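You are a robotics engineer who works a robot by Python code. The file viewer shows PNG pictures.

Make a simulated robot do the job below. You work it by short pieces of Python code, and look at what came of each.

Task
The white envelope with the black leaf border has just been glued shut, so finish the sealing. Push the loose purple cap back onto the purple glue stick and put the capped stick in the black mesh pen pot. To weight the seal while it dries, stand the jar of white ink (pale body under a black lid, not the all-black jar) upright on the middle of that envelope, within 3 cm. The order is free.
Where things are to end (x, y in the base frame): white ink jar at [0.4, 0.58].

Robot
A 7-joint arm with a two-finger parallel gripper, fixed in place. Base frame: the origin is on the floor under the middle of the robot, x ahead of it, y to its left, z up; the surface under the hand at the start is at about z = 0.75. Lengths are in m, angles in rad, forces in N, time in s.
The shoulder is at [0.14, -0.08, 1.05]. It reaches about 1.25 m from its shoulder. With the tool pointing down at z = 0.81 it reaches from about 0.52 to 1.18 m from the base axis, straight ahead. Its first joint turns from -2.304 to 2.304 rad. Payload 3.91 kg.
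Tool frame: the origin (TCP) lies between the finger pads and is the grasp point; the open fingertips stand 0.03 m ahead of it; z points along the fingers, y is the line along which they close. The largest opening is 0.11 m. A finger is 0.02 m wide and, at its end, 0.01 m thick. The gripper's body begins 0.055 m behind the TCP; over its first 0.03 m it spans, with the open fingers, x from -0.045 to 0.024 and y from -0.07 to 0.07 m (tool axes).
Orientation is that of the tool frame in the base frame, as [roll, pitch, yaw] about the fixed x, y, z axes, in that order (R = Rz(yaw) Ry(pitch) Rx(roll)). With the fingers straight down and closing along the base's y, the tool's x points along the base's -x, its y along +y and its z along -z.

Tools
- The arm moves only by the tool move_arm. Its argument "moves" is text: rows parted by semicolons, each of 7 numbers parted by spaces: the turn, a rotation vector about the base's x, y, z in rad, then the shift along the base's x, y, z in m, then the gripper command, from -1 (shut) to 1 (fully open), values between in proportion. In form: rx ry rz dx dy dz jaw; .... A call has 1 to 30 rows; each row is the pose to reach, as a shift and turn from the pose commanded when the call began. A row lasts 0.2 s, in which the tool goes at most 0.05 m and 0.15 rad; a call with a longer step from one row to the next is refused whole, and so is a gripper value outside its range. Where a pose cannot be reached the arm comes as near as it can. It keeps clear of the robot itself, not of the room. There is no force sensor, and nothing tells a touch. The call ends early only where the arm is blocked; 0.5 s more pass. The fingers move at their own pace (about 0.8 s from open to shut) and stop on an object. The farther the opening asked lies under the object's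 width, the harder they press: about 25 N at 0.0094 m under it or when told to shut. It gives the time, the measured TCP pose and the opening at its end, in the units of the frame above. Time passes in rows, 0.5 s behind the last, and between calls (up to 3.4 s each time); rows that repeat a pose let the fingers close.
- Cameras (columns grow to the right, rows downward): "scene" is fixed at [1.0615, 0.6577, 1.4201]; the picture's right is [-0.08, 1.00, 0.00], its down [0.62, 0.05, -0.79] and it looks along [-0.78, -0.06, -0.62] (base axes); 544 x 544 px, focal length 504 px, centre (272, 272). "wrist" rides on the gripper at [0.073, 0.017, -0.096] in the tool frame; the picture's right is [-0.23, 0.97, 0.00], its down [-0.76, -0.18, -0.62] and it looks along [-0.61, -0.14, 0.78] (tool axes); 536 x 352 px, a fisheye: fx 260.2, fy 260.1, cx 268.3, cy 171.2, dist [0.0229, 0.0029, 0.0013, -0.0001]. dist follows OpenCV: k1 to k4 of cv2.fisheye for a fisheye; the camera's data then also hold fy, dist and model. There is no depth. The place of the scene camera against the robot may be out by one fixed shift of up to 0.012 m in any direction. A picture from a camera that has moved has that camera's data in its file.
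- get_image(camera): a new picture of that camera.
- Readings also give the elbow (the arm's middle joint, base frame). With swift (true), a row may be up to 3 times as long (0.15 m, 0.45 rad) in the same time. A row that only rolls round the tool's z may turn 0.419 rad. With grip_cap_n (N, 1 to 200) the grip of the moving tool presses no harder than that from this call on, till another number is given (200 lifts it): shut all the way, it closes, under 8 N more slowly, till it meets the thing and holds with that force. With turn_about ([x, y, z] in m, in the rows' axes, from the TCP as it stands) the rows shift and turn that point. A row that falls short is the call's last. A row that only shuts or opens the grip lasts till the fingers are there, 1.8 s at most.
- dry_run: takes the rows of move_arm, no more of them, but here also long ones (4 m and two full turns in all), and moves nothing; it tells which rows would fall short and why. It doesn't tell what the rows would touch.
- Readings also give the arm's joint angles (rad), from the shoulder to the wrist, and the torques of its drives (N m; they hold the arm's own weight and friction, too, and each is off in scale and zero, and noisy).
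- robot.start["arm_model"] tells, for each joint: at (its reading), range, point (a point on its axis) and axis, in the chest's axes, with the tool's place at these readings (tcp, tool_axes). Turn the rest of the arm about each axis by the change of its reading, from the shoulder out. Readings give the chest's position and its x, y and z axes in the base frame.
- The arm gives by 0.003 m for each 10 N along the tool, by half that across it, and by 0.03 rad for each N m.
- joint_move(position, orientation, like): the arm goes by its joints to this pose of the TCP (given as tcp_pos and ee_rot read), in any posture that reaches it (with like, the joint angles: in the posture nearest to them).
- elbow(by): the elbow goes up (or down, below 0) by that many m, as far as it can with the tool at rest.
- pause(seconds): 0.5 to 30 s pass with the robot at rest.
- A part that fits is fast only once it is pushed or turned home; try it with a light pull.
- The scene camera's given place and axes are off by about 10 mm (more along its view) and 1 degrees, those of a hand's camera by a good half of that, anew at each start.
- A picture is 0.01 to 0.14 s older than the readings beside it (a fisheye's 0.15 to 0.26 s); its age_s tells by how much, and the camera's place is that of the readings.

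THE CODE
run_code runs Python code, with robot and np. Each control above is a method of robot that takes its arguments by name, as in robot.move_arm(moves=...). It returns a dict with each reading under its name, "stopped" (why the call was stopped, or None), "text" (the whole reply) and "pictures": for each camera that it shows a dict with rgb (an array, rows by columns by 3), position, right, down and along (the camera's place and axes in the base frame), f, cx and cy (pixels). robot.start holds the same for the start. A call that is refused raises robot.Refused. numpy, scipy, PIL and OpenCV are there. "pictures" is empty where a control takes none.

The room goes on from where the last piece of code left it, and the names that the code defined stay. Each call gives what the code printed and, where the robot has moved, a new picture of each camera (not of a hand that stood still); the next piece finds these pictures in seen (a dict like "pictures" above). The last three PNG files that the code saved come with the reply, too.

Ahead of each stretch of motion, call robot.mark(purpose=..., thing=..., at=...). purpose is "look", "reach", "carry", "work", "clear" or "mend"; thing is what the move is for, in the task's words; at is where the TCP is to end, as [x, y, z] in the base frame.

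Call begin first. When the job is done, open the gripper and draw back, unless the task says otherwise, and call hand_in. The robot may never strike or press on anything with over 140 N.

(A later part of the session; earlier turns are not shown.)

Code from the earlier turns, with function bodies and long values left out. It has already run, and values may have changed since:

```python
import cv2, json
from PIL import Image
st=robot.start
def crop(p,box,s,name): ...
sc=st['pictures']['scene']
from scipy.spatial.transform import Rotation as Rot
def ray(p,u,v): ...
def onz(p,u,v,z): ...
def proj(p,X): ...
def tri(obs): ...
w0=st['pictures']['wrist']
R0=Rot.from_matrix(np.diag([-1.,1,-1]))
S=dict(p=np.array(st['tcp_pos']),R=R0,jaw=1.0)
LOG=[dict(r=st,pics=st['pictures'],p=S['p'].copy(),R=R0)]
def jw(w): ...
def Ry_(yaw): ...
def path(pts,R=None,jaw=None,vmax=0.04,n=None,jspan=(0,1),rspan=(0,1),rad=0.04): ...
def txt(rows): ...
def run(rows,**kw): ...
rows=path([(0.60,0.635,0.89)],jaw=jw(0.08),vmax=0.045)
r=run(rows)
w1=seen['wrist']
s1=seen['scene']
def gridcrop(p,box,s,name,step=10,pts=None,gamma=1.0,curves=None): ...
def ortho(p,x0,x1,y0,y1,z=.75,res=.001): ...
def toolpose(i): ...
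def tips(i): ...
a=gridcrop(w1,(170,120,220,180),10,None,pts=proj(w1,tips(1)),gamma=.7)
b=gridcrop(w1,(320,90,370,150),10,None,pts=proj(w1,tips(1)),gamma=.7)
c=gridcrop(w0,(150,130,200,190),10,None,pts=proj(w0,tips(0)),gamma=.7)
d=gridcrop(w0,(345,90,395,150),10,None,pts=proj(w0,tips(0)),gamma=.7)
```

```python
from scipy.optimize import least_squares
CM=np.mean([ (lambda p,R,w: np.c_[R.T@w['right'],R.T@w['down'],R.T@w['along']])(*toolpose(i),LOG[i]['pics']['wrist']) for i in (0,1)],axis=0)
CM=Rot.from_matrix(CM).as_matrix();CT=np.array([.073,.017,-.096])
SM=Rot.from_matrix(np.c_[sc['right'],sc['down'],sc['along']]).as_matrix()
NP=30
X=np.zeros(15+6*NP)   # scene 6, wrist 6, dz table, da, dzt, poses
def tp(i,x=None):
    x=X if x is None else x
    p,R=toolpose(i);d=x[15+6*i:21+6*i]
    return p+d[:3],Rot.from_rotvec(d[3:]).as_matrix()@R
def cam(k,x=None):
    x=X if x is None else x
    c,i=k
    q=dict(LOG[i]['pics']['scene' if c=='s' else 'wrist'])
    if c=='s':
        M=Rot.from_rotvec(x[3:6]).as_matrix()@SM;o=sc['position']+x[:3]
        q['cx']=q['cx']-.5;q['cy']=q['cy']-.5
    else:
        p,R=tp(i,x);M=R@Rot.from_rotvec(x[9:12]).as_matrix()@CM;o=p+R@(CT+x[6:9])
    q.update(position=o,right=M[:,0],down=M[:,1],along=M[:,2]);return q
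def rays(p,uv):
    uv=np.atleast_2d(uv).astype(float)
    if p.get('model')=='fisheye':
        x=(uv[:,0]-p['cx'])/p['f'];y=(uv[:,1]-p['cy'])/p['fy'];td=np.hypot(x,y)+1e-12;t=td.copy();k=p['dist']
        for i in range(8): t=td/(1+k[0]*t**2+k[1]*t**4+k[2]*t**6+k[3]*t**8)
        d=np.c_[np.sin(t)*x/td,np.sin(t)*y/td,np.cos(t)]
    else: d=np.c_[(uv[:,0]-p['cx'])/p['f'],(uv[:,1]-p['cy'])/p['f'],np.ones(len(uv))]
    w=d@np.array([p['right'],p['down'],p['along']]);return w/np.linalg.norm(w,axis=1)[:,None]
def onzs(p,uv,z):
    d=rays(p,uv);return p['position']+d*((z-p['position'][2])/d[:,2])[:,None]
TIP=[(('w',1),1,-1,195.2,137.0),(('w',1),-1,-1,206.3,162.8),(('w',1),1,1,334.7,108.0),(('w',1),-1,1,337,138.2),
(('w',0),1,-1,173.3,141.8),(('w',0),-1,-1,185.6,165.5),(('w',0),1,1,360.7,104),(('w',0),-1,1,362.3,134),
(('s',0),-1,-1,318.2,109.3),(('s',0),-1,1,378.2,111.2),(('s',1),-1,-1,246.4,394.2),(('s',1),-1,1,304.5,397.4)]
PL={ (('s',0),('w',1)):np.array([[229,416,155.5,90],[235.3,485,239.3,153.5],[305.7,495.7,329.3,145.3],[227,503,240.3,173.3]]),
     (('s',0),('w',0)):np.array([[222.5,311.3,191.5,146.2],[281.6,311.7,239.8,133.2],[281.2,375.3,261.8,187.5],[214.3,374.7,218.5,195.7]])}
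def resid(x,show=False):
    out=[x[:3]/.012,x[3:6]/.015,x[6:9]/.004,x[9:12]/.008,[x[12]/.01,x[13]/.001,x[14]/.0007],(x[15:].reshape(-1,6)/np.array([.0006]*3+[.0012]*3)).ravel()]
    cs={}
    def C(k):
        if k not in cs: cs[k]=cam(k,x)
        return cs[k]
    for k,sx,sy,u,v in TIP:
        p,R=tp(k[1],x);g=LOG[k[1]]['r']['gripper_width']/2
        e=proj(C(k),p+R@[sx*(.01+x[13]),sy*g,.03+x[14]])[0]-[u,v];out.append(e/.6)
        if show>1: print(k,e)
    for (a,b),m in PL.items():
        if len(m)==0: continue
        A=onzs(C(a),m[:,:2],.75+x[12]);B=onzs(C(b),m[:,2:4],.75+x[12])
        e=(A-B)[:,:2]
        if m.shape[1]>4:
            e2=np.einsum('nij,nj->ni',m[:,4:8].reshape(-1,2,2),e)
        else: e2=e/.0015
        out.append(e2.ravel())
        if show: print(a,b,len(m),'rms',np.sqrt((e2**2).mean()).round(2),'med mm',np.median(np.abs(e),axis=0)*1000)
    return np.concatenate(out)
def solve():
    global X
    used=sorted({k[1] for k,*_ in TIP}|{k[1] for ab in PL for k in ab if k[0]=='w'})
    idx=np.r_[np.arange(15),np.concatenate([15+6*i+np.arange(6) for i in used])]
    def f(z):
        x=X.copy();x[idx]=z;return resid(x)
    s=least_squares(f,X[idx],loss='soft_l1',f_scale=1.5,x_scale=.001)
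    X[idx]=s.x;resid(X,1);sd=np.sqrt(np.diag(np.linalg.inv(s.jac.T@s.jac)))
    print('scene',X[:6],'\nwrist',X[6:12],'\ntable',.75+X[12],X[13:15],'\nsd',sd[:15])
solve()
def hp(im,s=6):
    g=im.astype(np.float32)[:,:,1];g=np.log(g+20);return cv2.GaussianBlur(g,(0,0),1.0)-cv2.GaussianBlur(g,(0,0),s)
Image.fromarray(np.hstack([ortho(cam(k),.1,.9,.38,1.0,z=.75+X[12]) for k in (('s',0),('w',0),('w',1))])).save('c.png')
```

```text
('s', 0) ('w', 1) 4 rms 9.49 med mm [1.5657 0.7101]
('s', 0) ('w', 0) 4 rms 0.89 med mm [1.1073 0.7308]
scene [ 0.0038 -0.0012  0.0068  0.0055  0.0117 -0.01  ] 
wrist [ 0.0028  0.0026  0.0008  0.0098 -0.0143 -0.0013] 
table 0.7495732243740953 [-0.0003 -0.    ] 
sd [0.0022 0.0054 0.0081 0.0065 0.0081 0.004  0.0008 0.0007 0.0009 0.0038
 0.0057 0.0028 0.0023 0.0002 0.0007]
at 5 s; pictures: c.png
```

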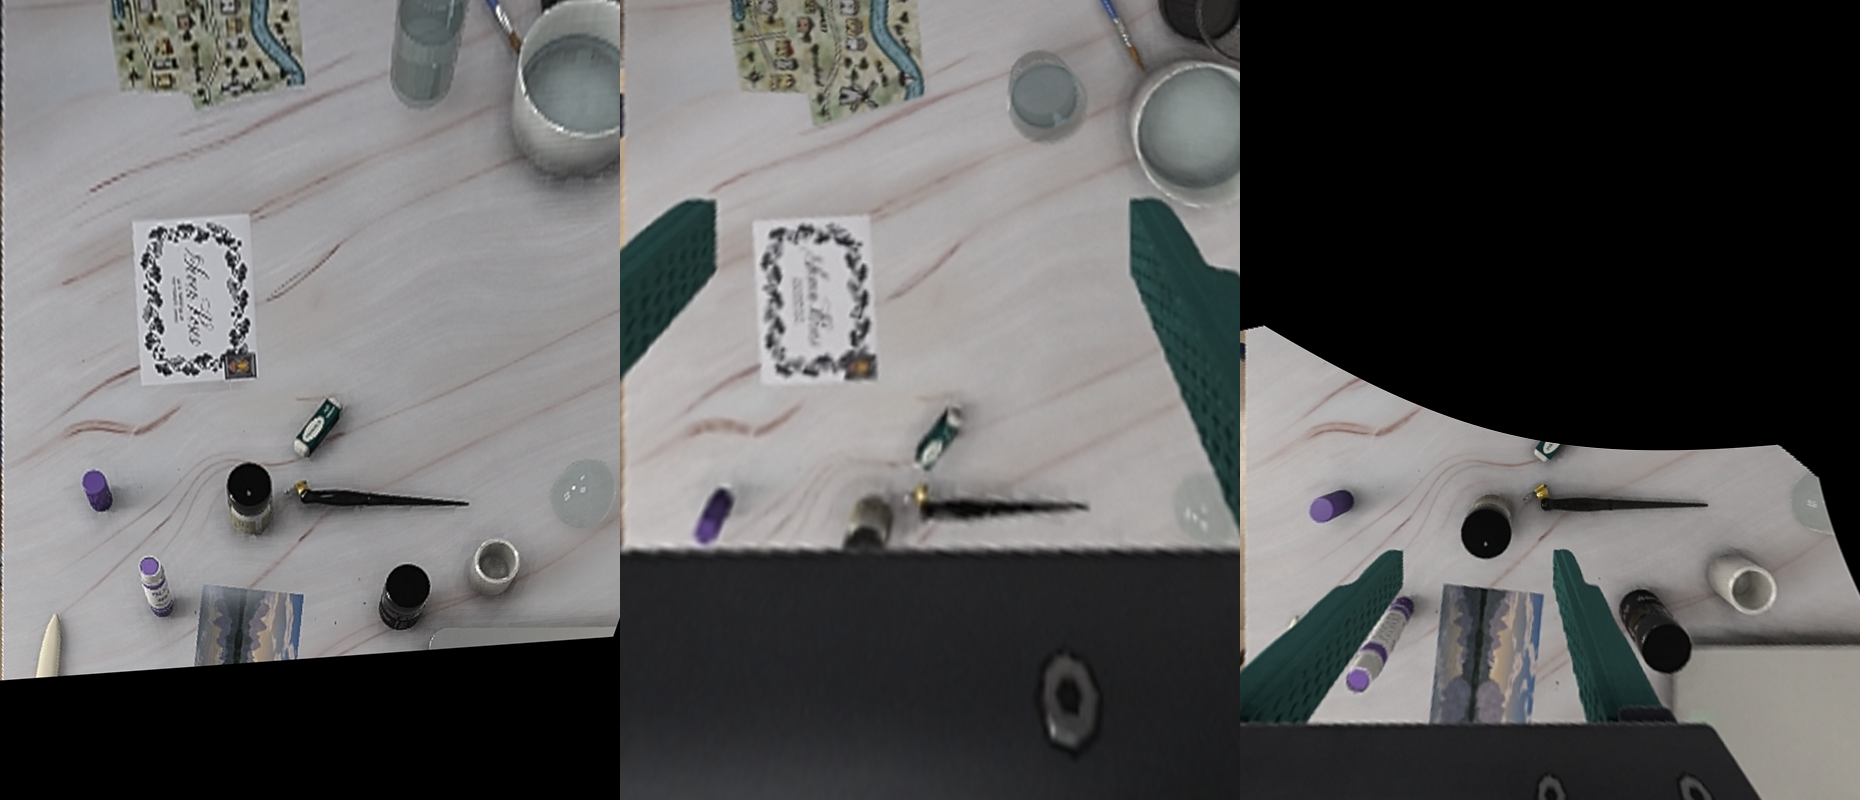

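```python
PL[(('s',0),('w',1))][0]=[229,416,181,64];solve()
def tmask(k):
    im=cam(k)['rgb'].astype(float);b=cv2.GaussianBlur(im,(0,0),.8)
    bad=(b.mean(2)<85)|(b[:,:,1]>b[:,:,0]+14)|(b[:,:,2]>b[:,:,0]+22)
    bad=cv2.dilate(bad.astype(np.uint8),np.ones((7,7),np.uint8))
    p=cam(k)
    for (x,y,r,h) in OBJ:
        t=np.linspace(0,6.28,20)
        P=np.vstack([np.c_[x+r*np.cos(t),y+r*np.sin(t),np.full(20,z)] for z in(.75,.75+h)])
        if ((P-p['position'])@p['along']).min()<0.0: continue
        cv2.fillConvexPoly(bad,cv2.convexHull(np.clip(proj(p,P),-2000,2000).astype(np.int32)),1)
    return 1-bad
OBJ=[(.613,.631,.028,.052),(.60,.481,.016,.03),(.705,.545,.016,.08),(.527,.70,.035,.012),(.595,.678,.022,.012),(.175,.805,.042,.09),(.235,.955,.08,.05),(.675,.87,.028,.03),(.71,.78,.028,.06),(.595,.965,.04,.005)]
FLAT=[[(.31,.51),(.31,.64),(.487,.64),(.487,.51)],[(-.05,.48),(-.05,.69),(.22,.69),(.22,.48)],[(.68,.57),(.68,.69),(.85,.69),(.85,.57)]]
def omaps(k,res,box):
    p=cam(k);x0,x1,y0,y1=box
    Y,Xg=np.meshgrid(np.arange(y0,y1,res),np.arange(x0,x1,res))
    P=np.c_[Xg.ravel(),Y.ravel(),np.full(Y.size,.75+X[12])]
    uv=proj(p,P).astype(np.float32);u=uv[:,0].reshape(Y.shape);v=uv[:,1].reshape(Y.shape)
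    im=cv2.remap(p['rgb'],u,v,cv2.INTER_CUBIC);m=cv2.remap(tmask(k),u,v,cv2.INTER_NEAREST)
    h,w=p['rgb'].shape[:2]
    ins=(u>3)&(u<w-4)&(v>3)&(v<h-4)&(((P-p['position'])@p['along']).reshape(Y.shape)>0)
    if k[0]=='s' or k==('w',0):
        for f in FLAT[:2]+(FLAT[2:] if k[0]=='s' else []):
            mm=np.zeros_like(m);cv2.fillConvexPoly(mm,np.array([[(b-y0)/res,(a-x0)/res] for a,b in f],np.int32),1);m=m|mm
    m=m*ins*(Y>.40)*(Y<.99)*((Xg<.72)|(Y<.79))
    return im,m.astype(np.uint8)
def match(a,b,res=.001,box=(-.05,.85,.38,1.0),hw=14,sm=1.5,sig=.0007):
    (A,ma),(B,mb)=omaps(a,res,box),omaps(b,res,box);m=(ma&mb).astype(np.float32)
    def f(I):
        g=np.log(I[:,:,1].astype(np.float32)+10)
        G=lambda s:cv2.GaussianBlur(g*m,(0,0),s)/(cv2.GaussianBlur(m,(0,0),s)+1e-5)
        return G(sm)-G(5)
    A=f(A);B=f(B);me=cv2.erode(m,np.ones((5,5)));out=[]
    for i in range(hw+6,A.shape[0]-hw-6,hw+4):
        for j in range(hw+6,A.shape[1]-hw-6,hw+4):
            w=me[i-hw:i+hw+1,j-hw:j+hw+1]
            if w.mean()<.8: continue
            a_=A[i-hw:i+hw+1,j-hw:j+hw+1]
            if a_[w>0].std()<.007: continue
            d=np.zeros(2);gy,gx=np.gradient(a_);J=np.c_[(gy*w).ravel(),(gx*w).ravel()];H=J.T@J
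            for it in range(15):
                b_=cv2.getRectSubPix(B,(2*hw+1,2*hw+1),(j+d[1],i+d[0]))
                kk=np.sqrt((a_**2*w).sum()/((b_**2*w).sum()+1e-12))
                d-=np.linalg.solve(H+np.eye(2)*np.trace(H)*.02,J.T@((kk*b_-a_)*w).ravel())
                if np.abs(d).max()>5:break
            c=(a_*b_*w).sum()/np.sqrt((a_**2*w).sum()*(b_**2*w).sum()+1e-20)
            if c<.85 or np.abs(d).max()>5: continue
            ev,V=np.linalg.eigh(H);rr=ev/ev[1];rr[0]=rr[0] if rr[0]>.2 else 0
            W=np.diag(np.sqrt(rr))@V.T/sig
            P=np.array([box[0]+i*res,box[2]+j*res,.75+X[12]])
            out.append(np.r_[proj(cam(a),P)[0],proj(cam(b),P+np.r_[d*res,0])[0],W.ravel()])
    return np.array(out).reshape(-1,8)
for it in range(2):
    M={(('s',0),('w',0)):match(('s',0),('w',0),sm=2,sig=.001),(('s',0),('w',1)):match(('s',0),('w',1),sig=.0006),(('w',0),('w',1)):match(('w',0),('w',1),sm=2.2,sig=.0015)}
    PL=M;solve()
```

```text
('s', 0) ('w', 1) 4 rms 0.55 med mm [1.0549 0.4421]
('s', 0) ('w', 0) 4 rms 0.92 med mm [1.1317 0.451 ]
scene [ 0.0036 -0.0025  0.0082  0.0073  0.0103 -0.0108] 
wrist [ 0.0023  0.0026  0.0005  0.0099 -0.0104 -0.0023] 
table 0.7481894874929302 [-0.0003  0.    ] 
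sd [0.0022 0.0052 0.0081 0.0061 0.0081 0.0039 0.0007 0.0006 0.0009 0.0038
 0.0053 0.0027 0.0023 0.0002 0.0007]
('s', 0) ('w', 0) 360 rms 0.43 med mm [0.5098 0.4014]
('s', 0) ('w', 1) 69 rms 0.23 med mm [0.1838 0.2168]
('w', 0) ('w', 1) 40 rms 0.32 med mm [0.9352 1.0346]
scene [ 0.0027  0.0004  0.0074  0.0045  0.0092 -0.008 ] 
wrist [ 0.0026  0.0028 -0.0002  0.0099 -0.0095 -0.0006] 
table 0.7475458815428827 [-0.0002  0.    ] 
sd [0.0016 0.0014 0.0017 0.0009 0.0009 0.0017 0.0003 0.0003 0.0008 0.0011
 0.0015 0.0018 0.0011 0.0002 0.0007]
('s', 0) ('w', 0) 356 rms 0.42 med mm [0.5037 0.408 ]
('s', 0) ('w', 1) 66 rms 0.18 med mm [0.1641 0.1894]
('w', 0) ('w', 1) 40 rms 0.31 med mm [0.9523 0.9181]
scene [ 0.0027  0.0004  0.0077  0.0045  0.009  -0.0079] 
wrist [ 0.0026  0.0028 -0.0002  0.0099 -0.0097 -0.0005] 
table 0.7475145502527687 [-0.0002  0.    ] 
sd [0.0015 0.0014 0.0017 0.0009 0.0009 0.0017 0.0003 0.0003 0.0008 0.0011
 0.0015 0.0018 0.0011 0.0002 0.0007]
at 5 s; pictures: none, as the robot has not moved
```

```python
ZT=.75+X[12]
cs0,cw1=cam(('s',0)),cam(('w',1))
print('jar lid',tri([(cs0,272,426.8),(cw1,266,105)]), tri([(cs0,271.4,431),(cw1,267.8,115)]))
print('cap top',tri([(cs0,175.5,419.3),(cw1,120.2,123.2)]))
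print('stick top',tri([(cs0,200.2,470),(cw1,202.4,218.4)]))
def circ(c,r,n=48):
    t=np.linspace(0,2*np.pi,n,endpoint=False);return np.c_[c[0]+r*np.cos(t),c[1]+r*np.sin(t),np.full(n,c[2])]
def view(k,c,rings,half,s,gamma=.8,n=48):
    p=cam(k);uv=proj(p,np.array(c))[0].round().astype(int)
    return gridcrop(p,(uv[0]-half,uv[1]-half,uv[0]+half,uv[1]+half),s,None,gamma=gamma,curves=[proj(p,circ(cc,r,n)) for cc,r in rings])
J=tri([(cs0,272,426.8),(cw1,266,105)])[0];Cp=tri([(cs0,175.5,419.3),(cw1,120.2,123.2)])[0];G=tri([(cs0,200.2,470),(cw1,202.4,218.4)])[0]
for nm,c,r,h,s in (('a',J,.0205,40,9),('b',Cp,.0105,24,15),('c',G,.0095,36,10)):
    rings=[(c,r),((c[0],c[1],ZT),r)]
    Image.fromarray(np.hstack([view(k,(c[0],c[1],(c[2]+ZT)/2),rings,h,s) for k in (('s',0),('w',1))])).save(nm+'.png')
```

```text
jar lid (array([0.6135, 0.6306, 0.7892]), [array([0.2, 0. ]), array([-0.3,  0.1])]) (array([0.6221, 0.6302, 0.791 ]), [array([0.1, 0. ]), array([-0.2,  0. ])])
cap top (array([0.5999, 0.4806, 0.7734]), [array([-0., -0.]), array([ 0.1, -0. ])])
stick top (array([0.7063, 0.5422, 0.8169]), [array([0., 0.]), array([-0.,  0.])])
at 5 s; pictures: a.png, b.png, c.png
```

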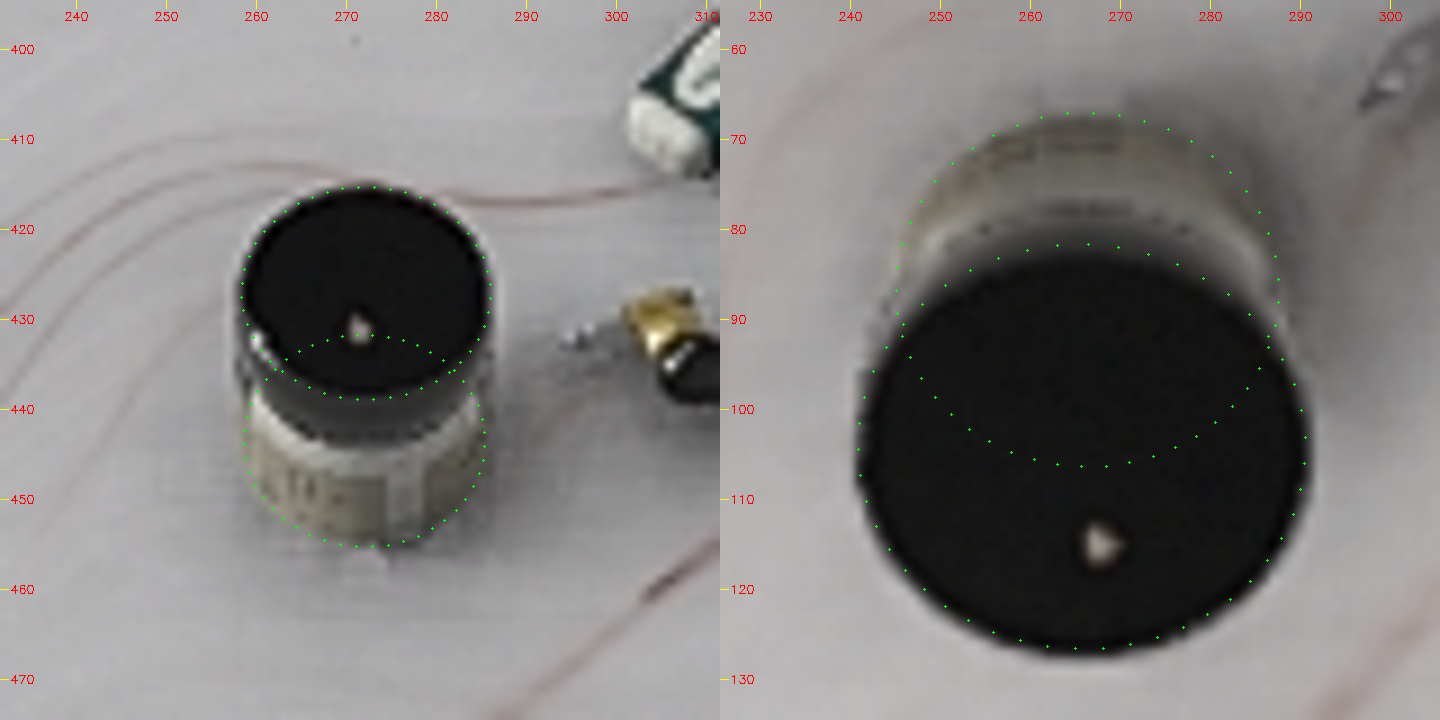

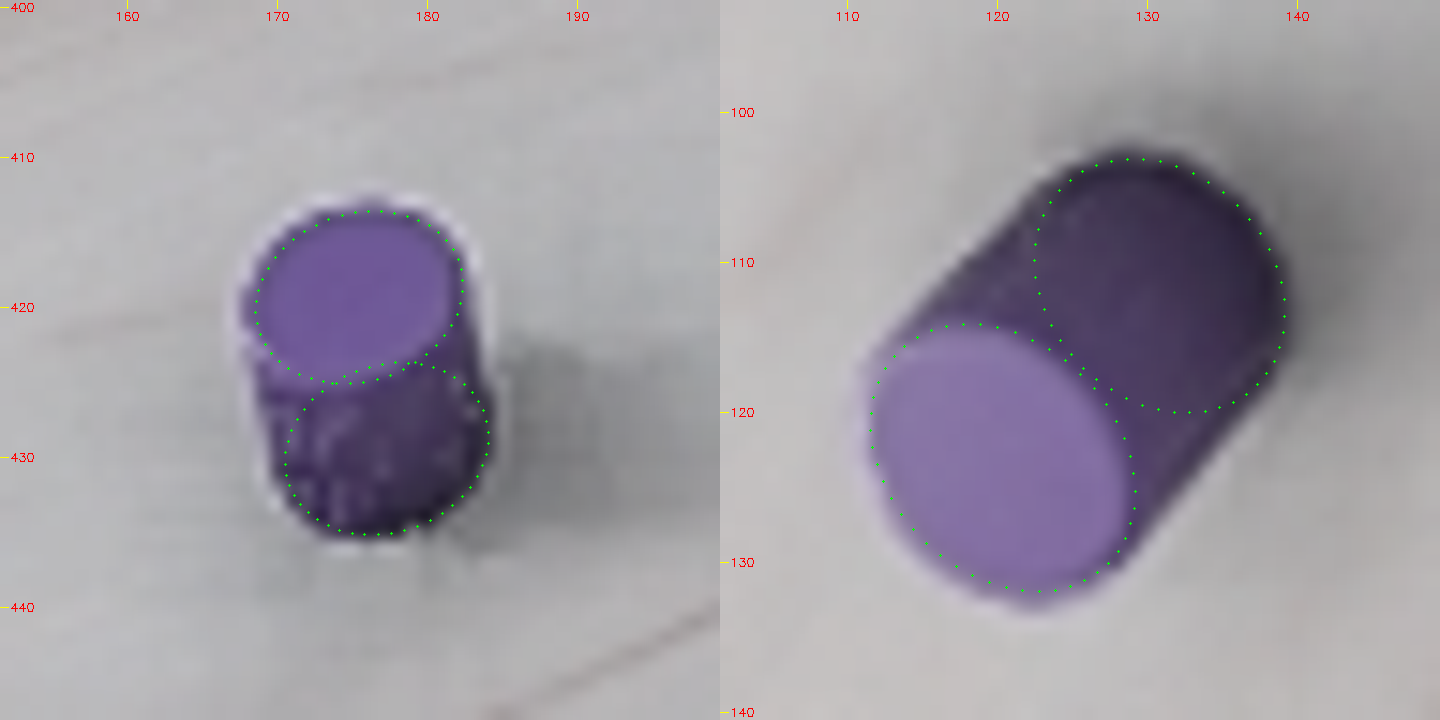

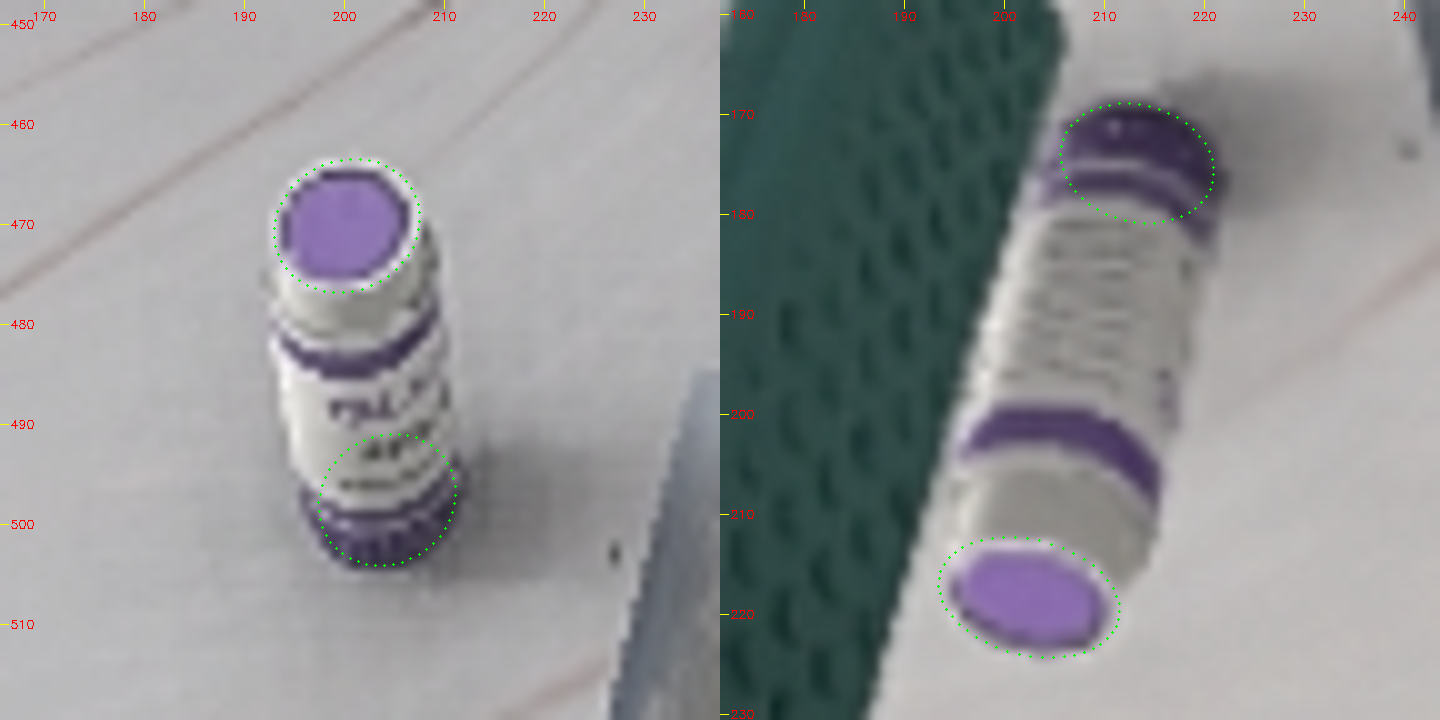

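```python
print('tp1',tp(1)[0],Rot.from_matrix(tp(1)[1]@R0.as_matrix().T).as_rotvec(),'tp0',tp(0)[0])
E=onzs(cs0,[[222.5,311.3],[281.6,311.7],[281.2,375.3],[214.3,374.7]],ZT+.001);print(E,E.mean(0))
print('nib',tri([(cs0,295.5,432),(cw1,297,66)]),'holder',tri([(cs0,308.5,435.5),(cw1,322,66.5)]))
OFF=tp(1)[0]-S['p'];print(OFF)
g=np.array([J[0],J[1],ZT+.0425])
rows=path([g+[0,0,.055]-OFF,g-OFF],jaw=jw(.06),jspan=(0,.45),vmax=.02)
rows=np.vstack([rows,rows[-1],np.r_[rows[-1][:6],-1]])
robot.mark(purpose='reach',thing='jar of white ink',at=g.tolist())
r=run(rows,grip_cap_n=20)
```

```text
tp1 [0.6016 0.6347 0.8898] [0.0015 0.0046 0.0007] tp0 [0.1271 0.7366 1.1275]
[[0.3225 0.5109 0.7485]
 [0.3147 0.6288 0.7485]
 [0.4789 0.6372 0.7485]
 [0.4863 0.5209 0.7485]] [0.4006 0.5744 0.7485]
nib (array([0.5963, 0.6644, 0.7552]), [array([-0.9, -0. ]), array([ 1.5, -0.3])]) holder (array([0.601 , 0.6856, 0.7551]), [array([-0.1,  0. ]), array([ 0.2, -0.1])])
[ 0.0016 -0.0003 -0.0002]
2 stopped None cmd [0.6119 0.6309 0.7902] tcp [0.611, 0.6304, 0.7895] [-3.141, -0.002, -3.139] w 0.0426 t 7.3 
  q [-0.991, 0.969, -0.012, 1.395, 0.019, 0.78, 0.969] 
  tq [0.42, -52.46, -2.85, -14.72, 0.14, 0.0, -0.15] []
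at 7 s; pictures: scene, wrist
```

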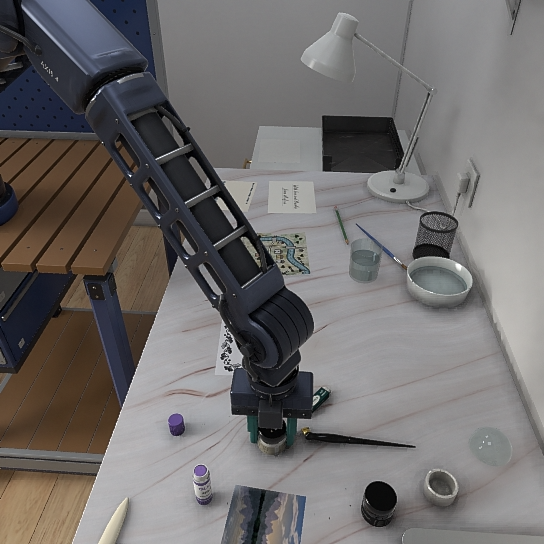

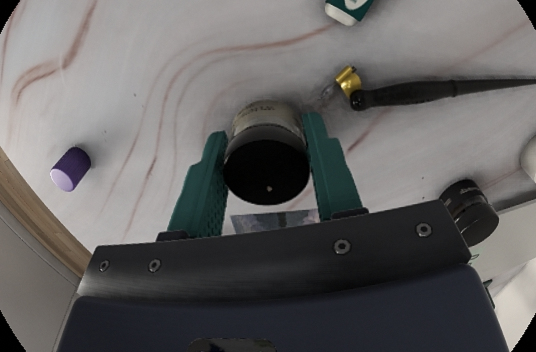

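```python
LOG[-1]['pics']=dict(seen)
z=S['p'][2];tgt=np.array([.3995,.5765,z+.0003])
rows=path([S['p']+[0,0,.05],tgt+[0,0,.05],tgt+[0,0,.008]],vmax=.035,rad=.035)
d=tgt-S['p']
rows=np.vstack([rows[:-1],np.r_[0,0,0,d+[0,0,.005],-1],np.r_[0,0,0,d+[0,0,.002],-1],np.r_[0,0,0,d,-1]])
print(rows[:,3:6])
robot.mark(purpose='carry',thing='jar of white ink',at=tgt.tolist())
r=run(rows)
```

```text
[[ 0.      0.      0.0028]
 [ 0.      0.      0.0191]
 [-0.0101 -0.0026  0.0448]
 [-0.0405 -0.0104  0.0501]
 [-0.0718 -0.0184  0.0501]
 [-0.103  -0.0264  0.0501]
 [-0.1342 -0.0344  0.0502]
 [-0.1655 -0.0424  0.0502]
 [-0.1965 -0.0503  0.0481]
 [-0.2124 -0.0544  0.0271]
 [-0.2124 -0.0544  0.011 ]
 [-0.2124 -0.0544  0.0053]
 [-0.2124 -0.0544  0.0023]
 [-0.2124 -0.0544  0.0003]]
3 stopped None cmd [0.3995 0.5765 0.7905] tcp [0.4017, 0.575, 0.7913] [-3.141, -0.002, -3.139] w 0.0426 t 10.5 
  q [-1.206, 0.782, -0.019, 1.824, 0.033, 0.539, 1.162] 
  tq [0.16, -45.01, -2.88, -11.83, 0.11, -0.06, -0.15] []
at 11 s; pictures: scene, wrist
```

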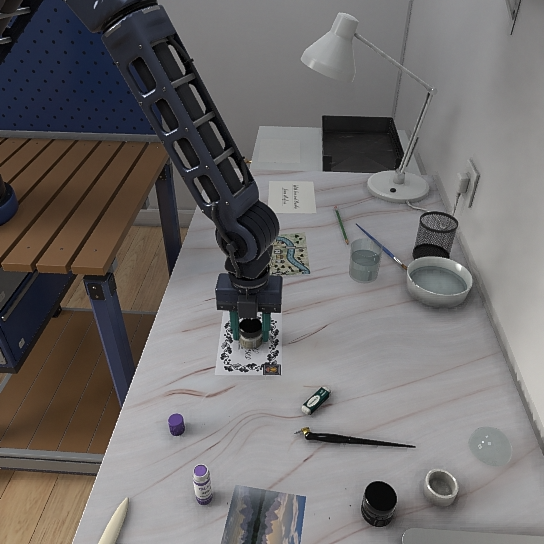

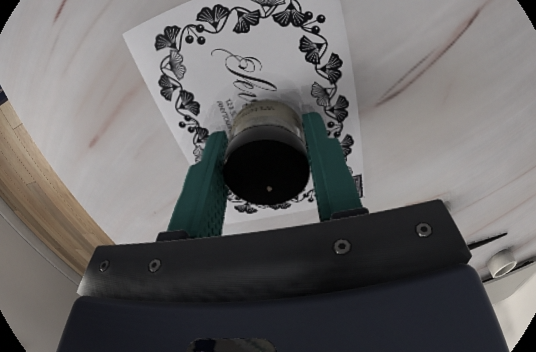

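```python
LOG[-1]['pics']=dict(seen)
robot.mark(purpose='clear',thing='jar of white ink',at=(S['p']+[0,0,.06]).tolist())
op=np.r_[0,0,0,0,0,0,jw(.062)]
S['jaw']=jw(.062)
hv=np.array([Cp[0]-.0005,Cp[1]+.0005,.822])
rows=path([S['p']+[0,0,.075],hv+[0,0,.04],hv],vmax=.038,rad=.035,jaw=jw(.046),jspan=(.35,.8))
rows=np.vstack([op,rows]);print(rows[:,3:])
# split at the top of the lift so that each stretch has its own mark
k=int(np.argmax(rows[:,5]>.045))
print(k)
```

```text
[[ 0.      0.      0.      0.1273]
 [ 0.      0.      0.0031  0.1273]
 [ 0.      0.      0.0206  0.1273]
 [ 0.0012 -0.0006  0.0524  0.1273]
 [ 0.0233 -0.0111  0.0739  0.1273]
 [ 0.0547 -0.0261  0.074   0.1017]
 [ 0.0861 -0.0411  0.0735  0.0299]
 [ 0.1175 -0.0561  0.0729 -0.042 ]
 [ 0.149  -0.0711  0.0724 -0.1138]
 [ 0.1803 -0.0861  0.0709 -0.1636]
 [ 0.1998 -0.0954  0.0518 -0.1636]
 [ 0.1999 -0.0954  0.0345 -0.1636]
 [ 0.1999 -0.0954  0.0315 -0.1636]]
3
at 11 s; pictures: none, as the robot has not moved
```

```python
robot.mark(purpose='clear',thing='jar of white ink',at=(S['p']+[0,0,.055]).tolist())
rows=np.vstack([op,path([S['p']+[0,0,.055]],n=3)])
r=run(rows)
robot.mark(purpose='reach',thing='purple cap',at=hv.tolist())
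rows=path([hv+[-.01,.005,.03],hv],vmax=.04,rad=.04,jaw=jw(.046),jspan=(.2,.8))
r=run(rows)
```

```text
4 stopped None cmd [0.3995 0.5765 0.8455] tcp [0.4029, 0.5782, 0.8467] [-3.141, -0.002, -3.139] w 0.062 t 12.3 
  q [-1.208, 0.702, -0.023, 1.824, 0.031, 0.616, 1.162] 
  tq [0.76, -43.84, -3.03, -12.22, 0.12, 0.09, -0.18] []
5 stopped None cmd [0.5994 0.4811 0.822 ] tcp [0.602, 0.4831, 0.8247] [3.14, -0.004, -3.139] w 0.0465 t 14.4 
  q [-0.89, 0.759, -0.01, 1.772, 0.021, 0.614, 0.864] 
  tq [0.14, -44.97, -3.07, -12.14, 0.07, -0.05, -0.15] []
at 14 s; pictures: scene, wrist
```

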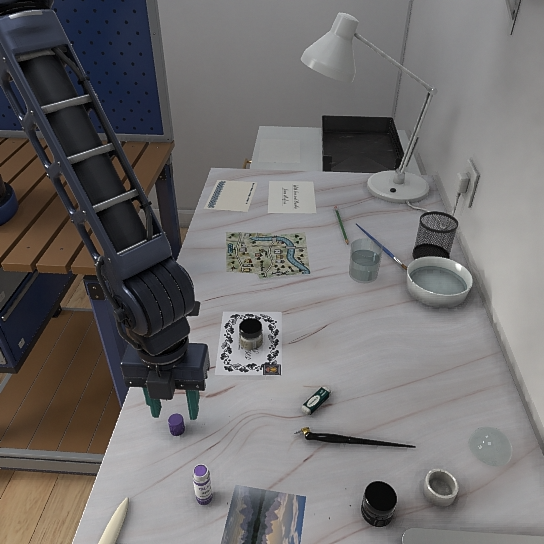

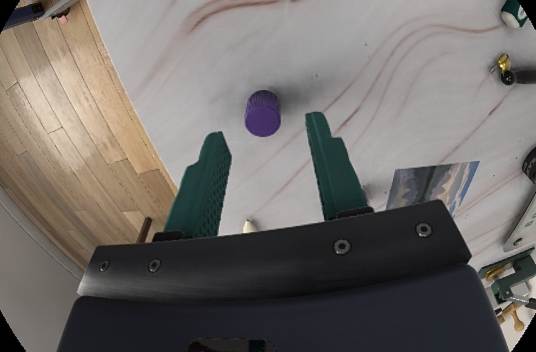

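```python
LOG[-1]['pics']=dict(seen)
OBJ.append((.402,.576,.001,.001))
PL[(('s',0),('w',5))]=match(('s',0),('w',5),sig=.0007)
PL[(('w',1),('w',5))]=match(('w',1),('w',5),sig=.0004,sm=1.2)
PL[(('w',1),('w',2))]=match(('w',1),('w',2),sig=.0004,sm=1.2)
PL[(('s',0),('w',2))]=match(('s',0),('w',2),sig=.0007)
solve()
ZT=.75+X[12]
for i in (1,2,5): print(i,tp(i)[0],tp(i)[0]-LOG[i]['p'],Rot.from_matrix(tp(i)[1]@R0.as_matrix().T).as_rotvec())
Cp=tri([(cam(('s',0)),175.5,419.3),(cam(('w',1)),120.2,123.2)])[0];print(Cp)
rings=[(Cp,.011),((Cp[0],Cp[1],ZT),.011)]
Image.fromarray(np.hstack([view(k,(Cp[0],Cp[1],.76),rings,32,10) for k in (('w',5),('w',2))])).save('a.png')
p,R=tp(5);g=LOG[5]['r']['gripper_width']/2
T=np.array([p+R@[sx*(.01+X[13]),sy*g,.03+X[14]] for sx in(-1,1) for sy in (-1,1)])
gridcrop(cam(('w',5)),(195,80,345,180),8,'b.png',pts=proj(cam(('w',5)),T),gamma=.7)
gridcrop(cam(('s',5)),(130,370,230,450),10,'c.png',pts=proj(cam(('s',5)),T),gamma=.7)
```

```text
('s', 0) ('w', 0) 356 rms 0.42 med mm [0.4993 0.3879]
('s', 0) ('w', 1) 66 rms 0.18 med mm [0.1595 0.1922]
('w', 0) ('w', 1) 40 rms 0.31 med mm [0.9525 0.9324]
('s', 0) ('w', 5) 35 rms 0.18 med mm [0.1417 0.2329]
('w', 1) ('w', 5) 30 rms 0.45 med mm [0.1514 0.1829]
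('w', 1) ('w', 2) 56 rms 0.34 med mm [0.1096 0.1612]
('s', 0) ('w', 2) 46 rms 0.15 med mm [0.1796 0.2801]
scene [ 0.0027  0.0009  0.008   0.0047  0.009  -0.0069] 
wrist [ 0.0025  0.0029 -0.0001  0.0108 -0.0092 -0.001 ] 
table 0.7479502005139631 [-0.0002  0.    ] 
sd [0.001  0.0011 0.0016 0.0009 0.0009 0.0015 0.0003 0.0002 0.0008 0.0009
 0.0015 0.0016 0.0009 0.0002 0.0007]
1 [0.6019 0.6348 0.8902] [ 0.0019 -0.0002  0.0002] [0.0022 0.0042 0.0011]
2 [0.6116 0.6305 0.7898] [-0.0003 -0.0004 -0.0004] [-0.0011  0.002   0.0022]
5 [0.6007 0.4831 0.8234] [0.0013 0.002  0.0014] [0.0008 0.0048 0.0025]
[0.6002 0.4808 0.7738]
at 14 s; pictures: a.png, b.png, c.png
```

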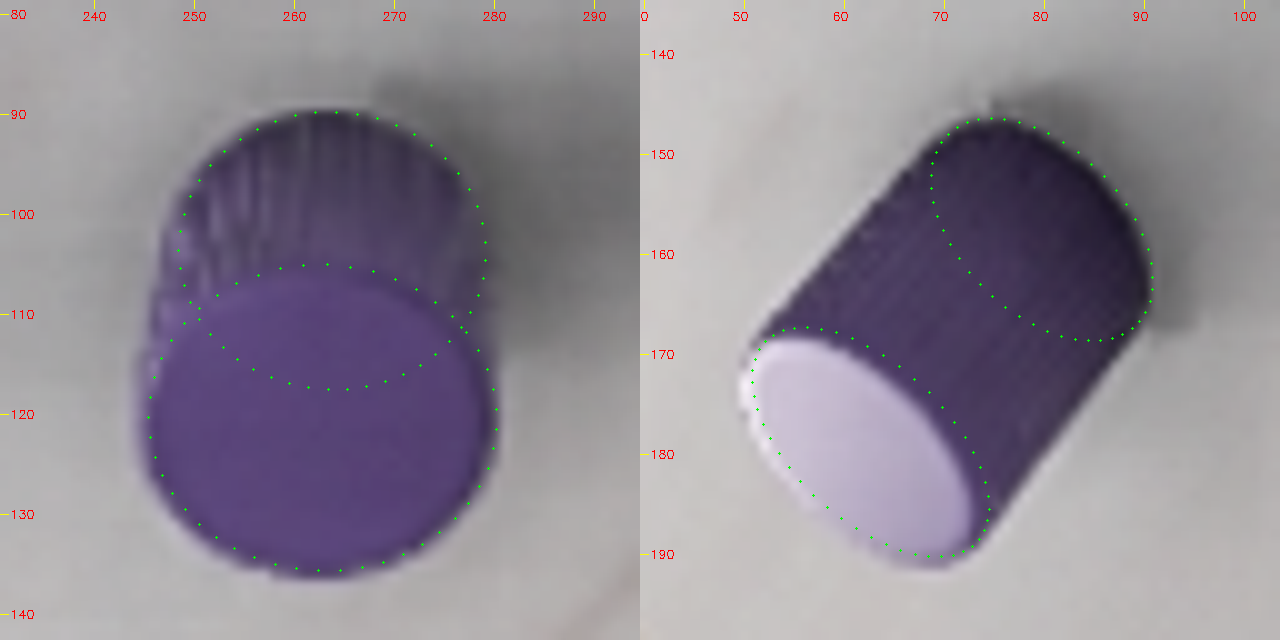

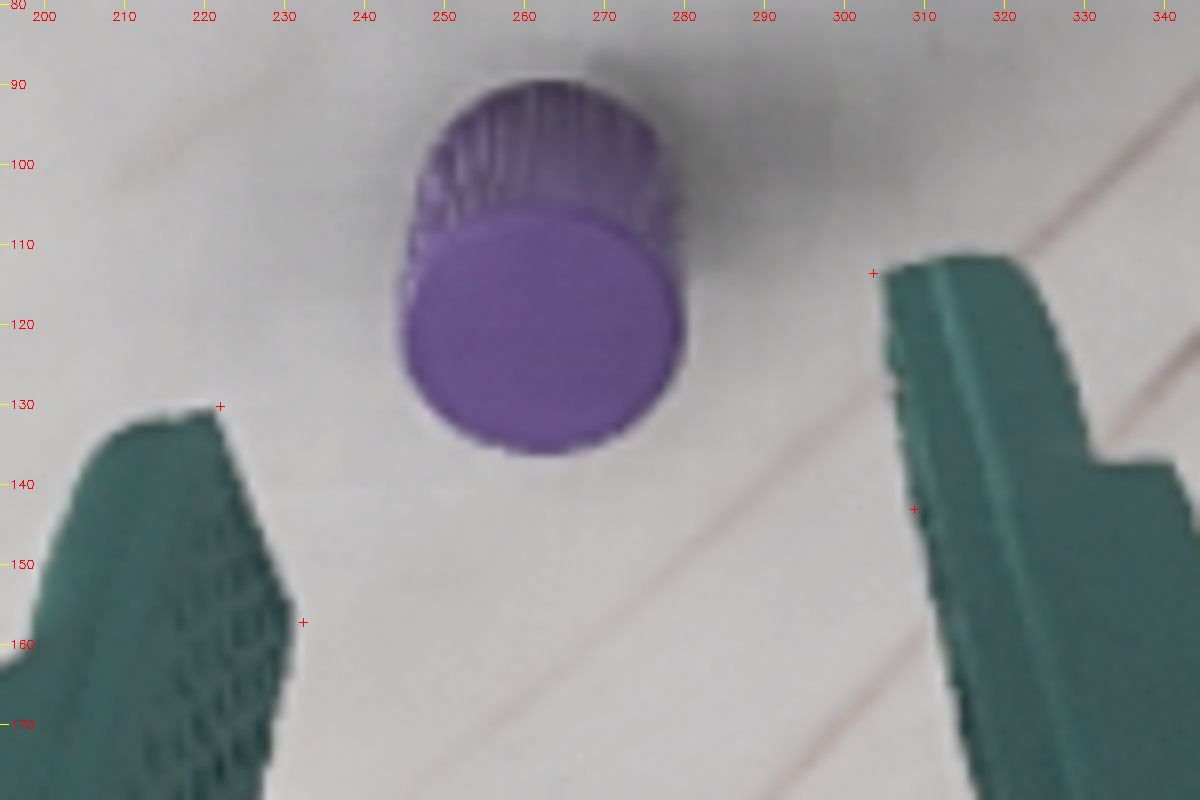

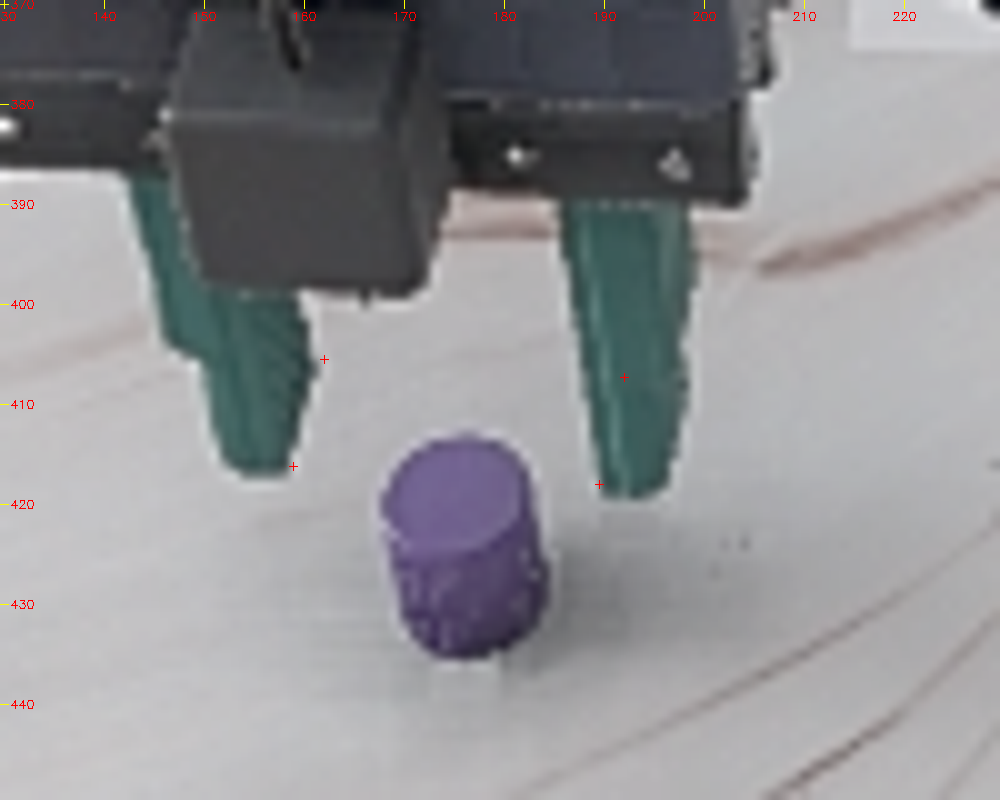

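```python
g=np.array([.5998,.4798,ZT+.0358])
rows=path([g],vmax=.015,jaw=jw(.038))
rows=np.vstack([rows,rows[-1],np.r_[rows[-1][:6],-1]])
robot.mark(purpose='reach',thing='purple cap',at=g.tolist())
r=run(rows,grip_cap_n=25)
```

```text
6 stopped None cmd [0.5998 0.4798 0.7838] tcp [0.6016, 0.4802, 0.786] [3.14, 0.0, -3.139] w 0.0222 t 16.0 
  q [-0.888, 0.812, -0.01, 1.77, 0.021, 0.56, 0.862] 
  tq [0.33, -45.66, -2.85, -11.76, 0.11, 0.04, -0.14] []
at 16 s; pictures: scene, wrist
```

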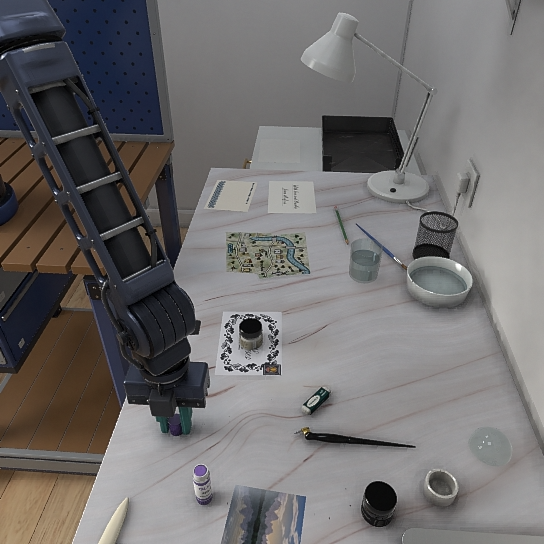

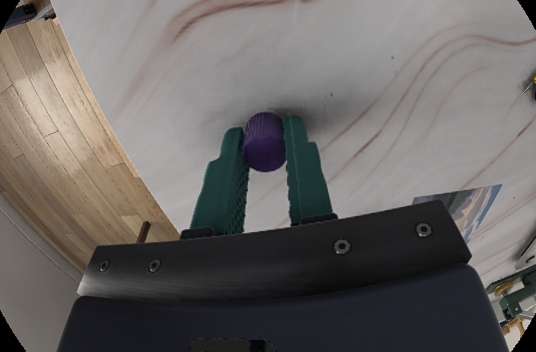

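```python
LOG[-1]['pics']=dict(seen)
PL[(('w',5),('w',6))]=match(('w',5),('w',6),sig=.0004,sm=1.2)
PL[(('w',1),('w',6))]=match(('w',1),('w',6),sig=.0005,sm=1.2)
solve();ZT=.75+X[12]
p,R=tp(6);print(p,p-S['p'],R.T@(np.array([.6002,.4805,ZT])-p))
G=tri([(cam(('s',0)),200.2,470),(cam(('w',1)),202.4,218.4)])[0];print(G)
hv=np.array([G[0]-.0005,G[1]-.0008,G[2]+.036+.026])
rows=path([[S['p'][0]+.01,S['p'][1]+.006,hv[2]+.004],hv],vmax=.03,rad=.05)
print(rows[:,3:6]+S['p'])
robot.mark(purpose='carry',thing='purple cap',at=hv.tolist())
r=run(rows)
```

```text
('s', 0) ('w', 0) 356 rms 0.42 med mm [0.5042 0.3862]
('s', 0) ('w', 1) 66 rms 0.19 med mm [0.1578 0.1936]
('w', 0) ('w', 1) 40 rms 0.31 med mm [0.9475 0.9339]
('s', 0) ('w', 5) 35 rms 0.19 med mm [0.1429 0.2475]
('w', 1) ('w', 5) 30 rms 0.46 med mm [0.1648 0.2053]
('w', 1) ('w', 2) 56 rms 0.34 med mm [0.1091 0.1576]
('s', 0) ('w', 2) 46 rms 0.15 med mm [0.1721 0.2835]
('w', 5) ('w', 6) 39 rms 0.44 med mm [0.113  0.1292]
('w', 1) ('w', 6) 29 rms 0.13 med mm [0.1564 0.1775]
scene [ 0.0025  0.0008  0.008   0.0047  0.009  -0.007 ] 
wrist [ 0.0024  0.0029 -0.0002  0.011  -0.0086 -0.0009] 
table 0.7482238754027274 [-0.0002  0.    ] 
sd [0.0009 0.0011 0.0016 0.0009 0.0009 0.0015 0.0003 0.0002 0.0008 0.0009
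 0.0016 0.0016 0.0009 0.0002 0.0007]
[0.6015 0.4805 0.7855] [0.0017 0.0007 0.0017] [ 0.0013 -0.      0.0373]
[0.7064 0.5424 0.8175]
[[0.6002 0.4801 0.788 ]
 [0.6023 0.4813 0.809 ]
 [0.6053 0.4831 0.8375]
 [0.6142 0.4883 0.8641]
 [0.6346 0.5002 0.8796]
 [0.6593 0.5146 0.8815]
 [0.6842 0.529  0.8805]
 [0.7023 0.5395 0.8797]
 [0.7059 0.5416 0.8795]]
7 stopped None cmd [0.7059 0.5416 0.8795] tcp [0.7083, 0.5406, 0.8784] [-3.141, -0.002, -3.139] w 0.0222 t 18.3 
  q [-0.838, 0.845, -0.014, 1.433, 0.017, 0.864, 0.815] 
  tq [-0.02, -50.17, -3.18, -15.13, 0.06, 0.04, -0.13] []
at 18 s; pictures: scene, wrist
```

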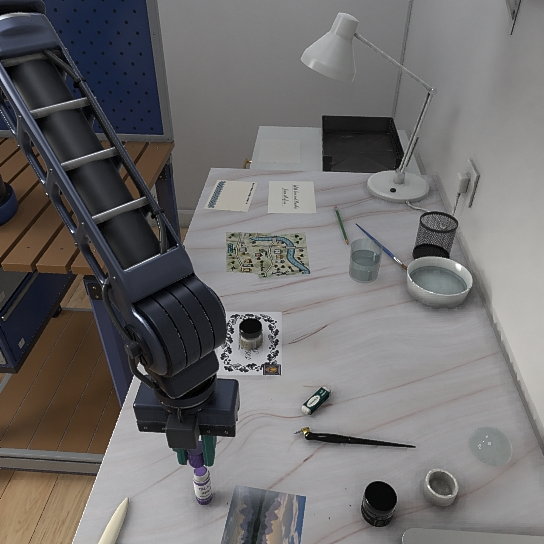

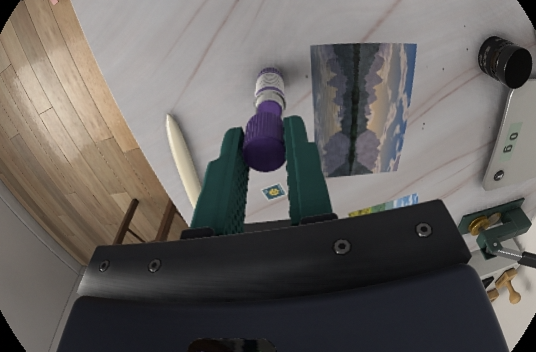

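```python
LOG[-1]['pics']=dict(seen)
PL[(('w',1),('w',7))]=match(('w',1),('w',7),sig=.0005,sm=1.2)
PL[(('s',0),('w',7))]=match(('s',0),('w',7),sig=.0007)
PL[(('w',5),('w',7))]=match(('w',5),('w',7),sig=.0005,sm=1.2)
solve();ZT=.75+X[12]
p,R=tp(6);CB=R.T@(np.array([.6002,.4805,ZT])-p);CTp=R.T@(np.array([.6002,.4805,ZT+.0258])-p)
G=tri([(cam(('s',0)),200.2,470),(cam(('w',1)),202.4,218.4)])[0];print('G',G)
p,R=tp(7);cb=p+R@CB;ct=p+R@CTp;print('tcp',p,p-S['p'],'capbottom',cb,cb-G)
rings=[(cb,.0113),(ct,.0113),(G,.008),((G[0],G[1],ZT),.01)]
Image.fromarray(np.hstack([view(('w',7),G,rings,60,7,.6),view(('w',7),G,[],60,7,.6)])).save('a.png')
Image.fromarray(np.hstack([view(('s',7),G,rings,38,11,.6),view(('s',7),G,[],38,11,.6)])).save('b.png')
Image.fromarray(np.hstack([gridcrop(cam(('w',i)),(230,100,310,180),10,None,gamma=.5) for i in (6,7)])).save('c.png')
```

```text
('s', 0) ('w', 0) 356 rms 0.42 med mm [0.4993 0.3922]
('s', 0) ('w', 1) 66 rms 0.19 med mm [0.1609 0.2105]
('w', 0) ('w', 1) 40 rms 0.31 med mm [0.9711 0.9659]
('s', 0) ('w', 5) 35 rms 0.16 med mm [0.184  0.2098]
('w', 1) ('w', 5) 30 rms 0.46 med mm [0.142  0.1867]
('w', 1) ('w', 2) 56 rms 0.34 med mm [0.1073 0.1532]
('s', 0) ('w', 2) 46 rms 0.14 med mm [0.175  0.2774]
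('w', 5) ('w', 6) 39 rms 0.44 med mm [0.1044 0.1092]
('w', 1) ('w', 6) 29 rms 0.13 med mm [0.1333 0.1558]
('w', 1) ('w', 7) 7 rms 0.29 med mm [0.3372 0.1969]
('s', 0) ('w', 7) 30 rms 0.27 med mm [0.3361 0.3871]
('w', 5) ('w', 7) 27 rms 0.44 med mm [0.1908 0.1982]
scene [ 0.0031  0.0008  0.0083  0.0047  0.0088 -0.0068] 
wrist [ 0.0023  0.0029 -0.0002  0.011  -0.0078 -0.001 ] 
table 0.7478379484474945 [-0.0002  0.    ] 
sd [0.0009 0.001  0.0015 0.0009 0.0008 0.0014 0.0003 0.0002 0.0008 0.0009
 0.0015 0.0015 0.0009 0.0002 0.0007]
G [0.7068 0.5424 0.8172]
tcp [0.7076 0.5406 0.8792] [ 0.0016 -0.001  -0.0004] capbottom [0.706  0.5407 0.8419] [-0.0008 -0.0017  0.0246]
at 18 s; pictures: a.png, b.png, c.png
```

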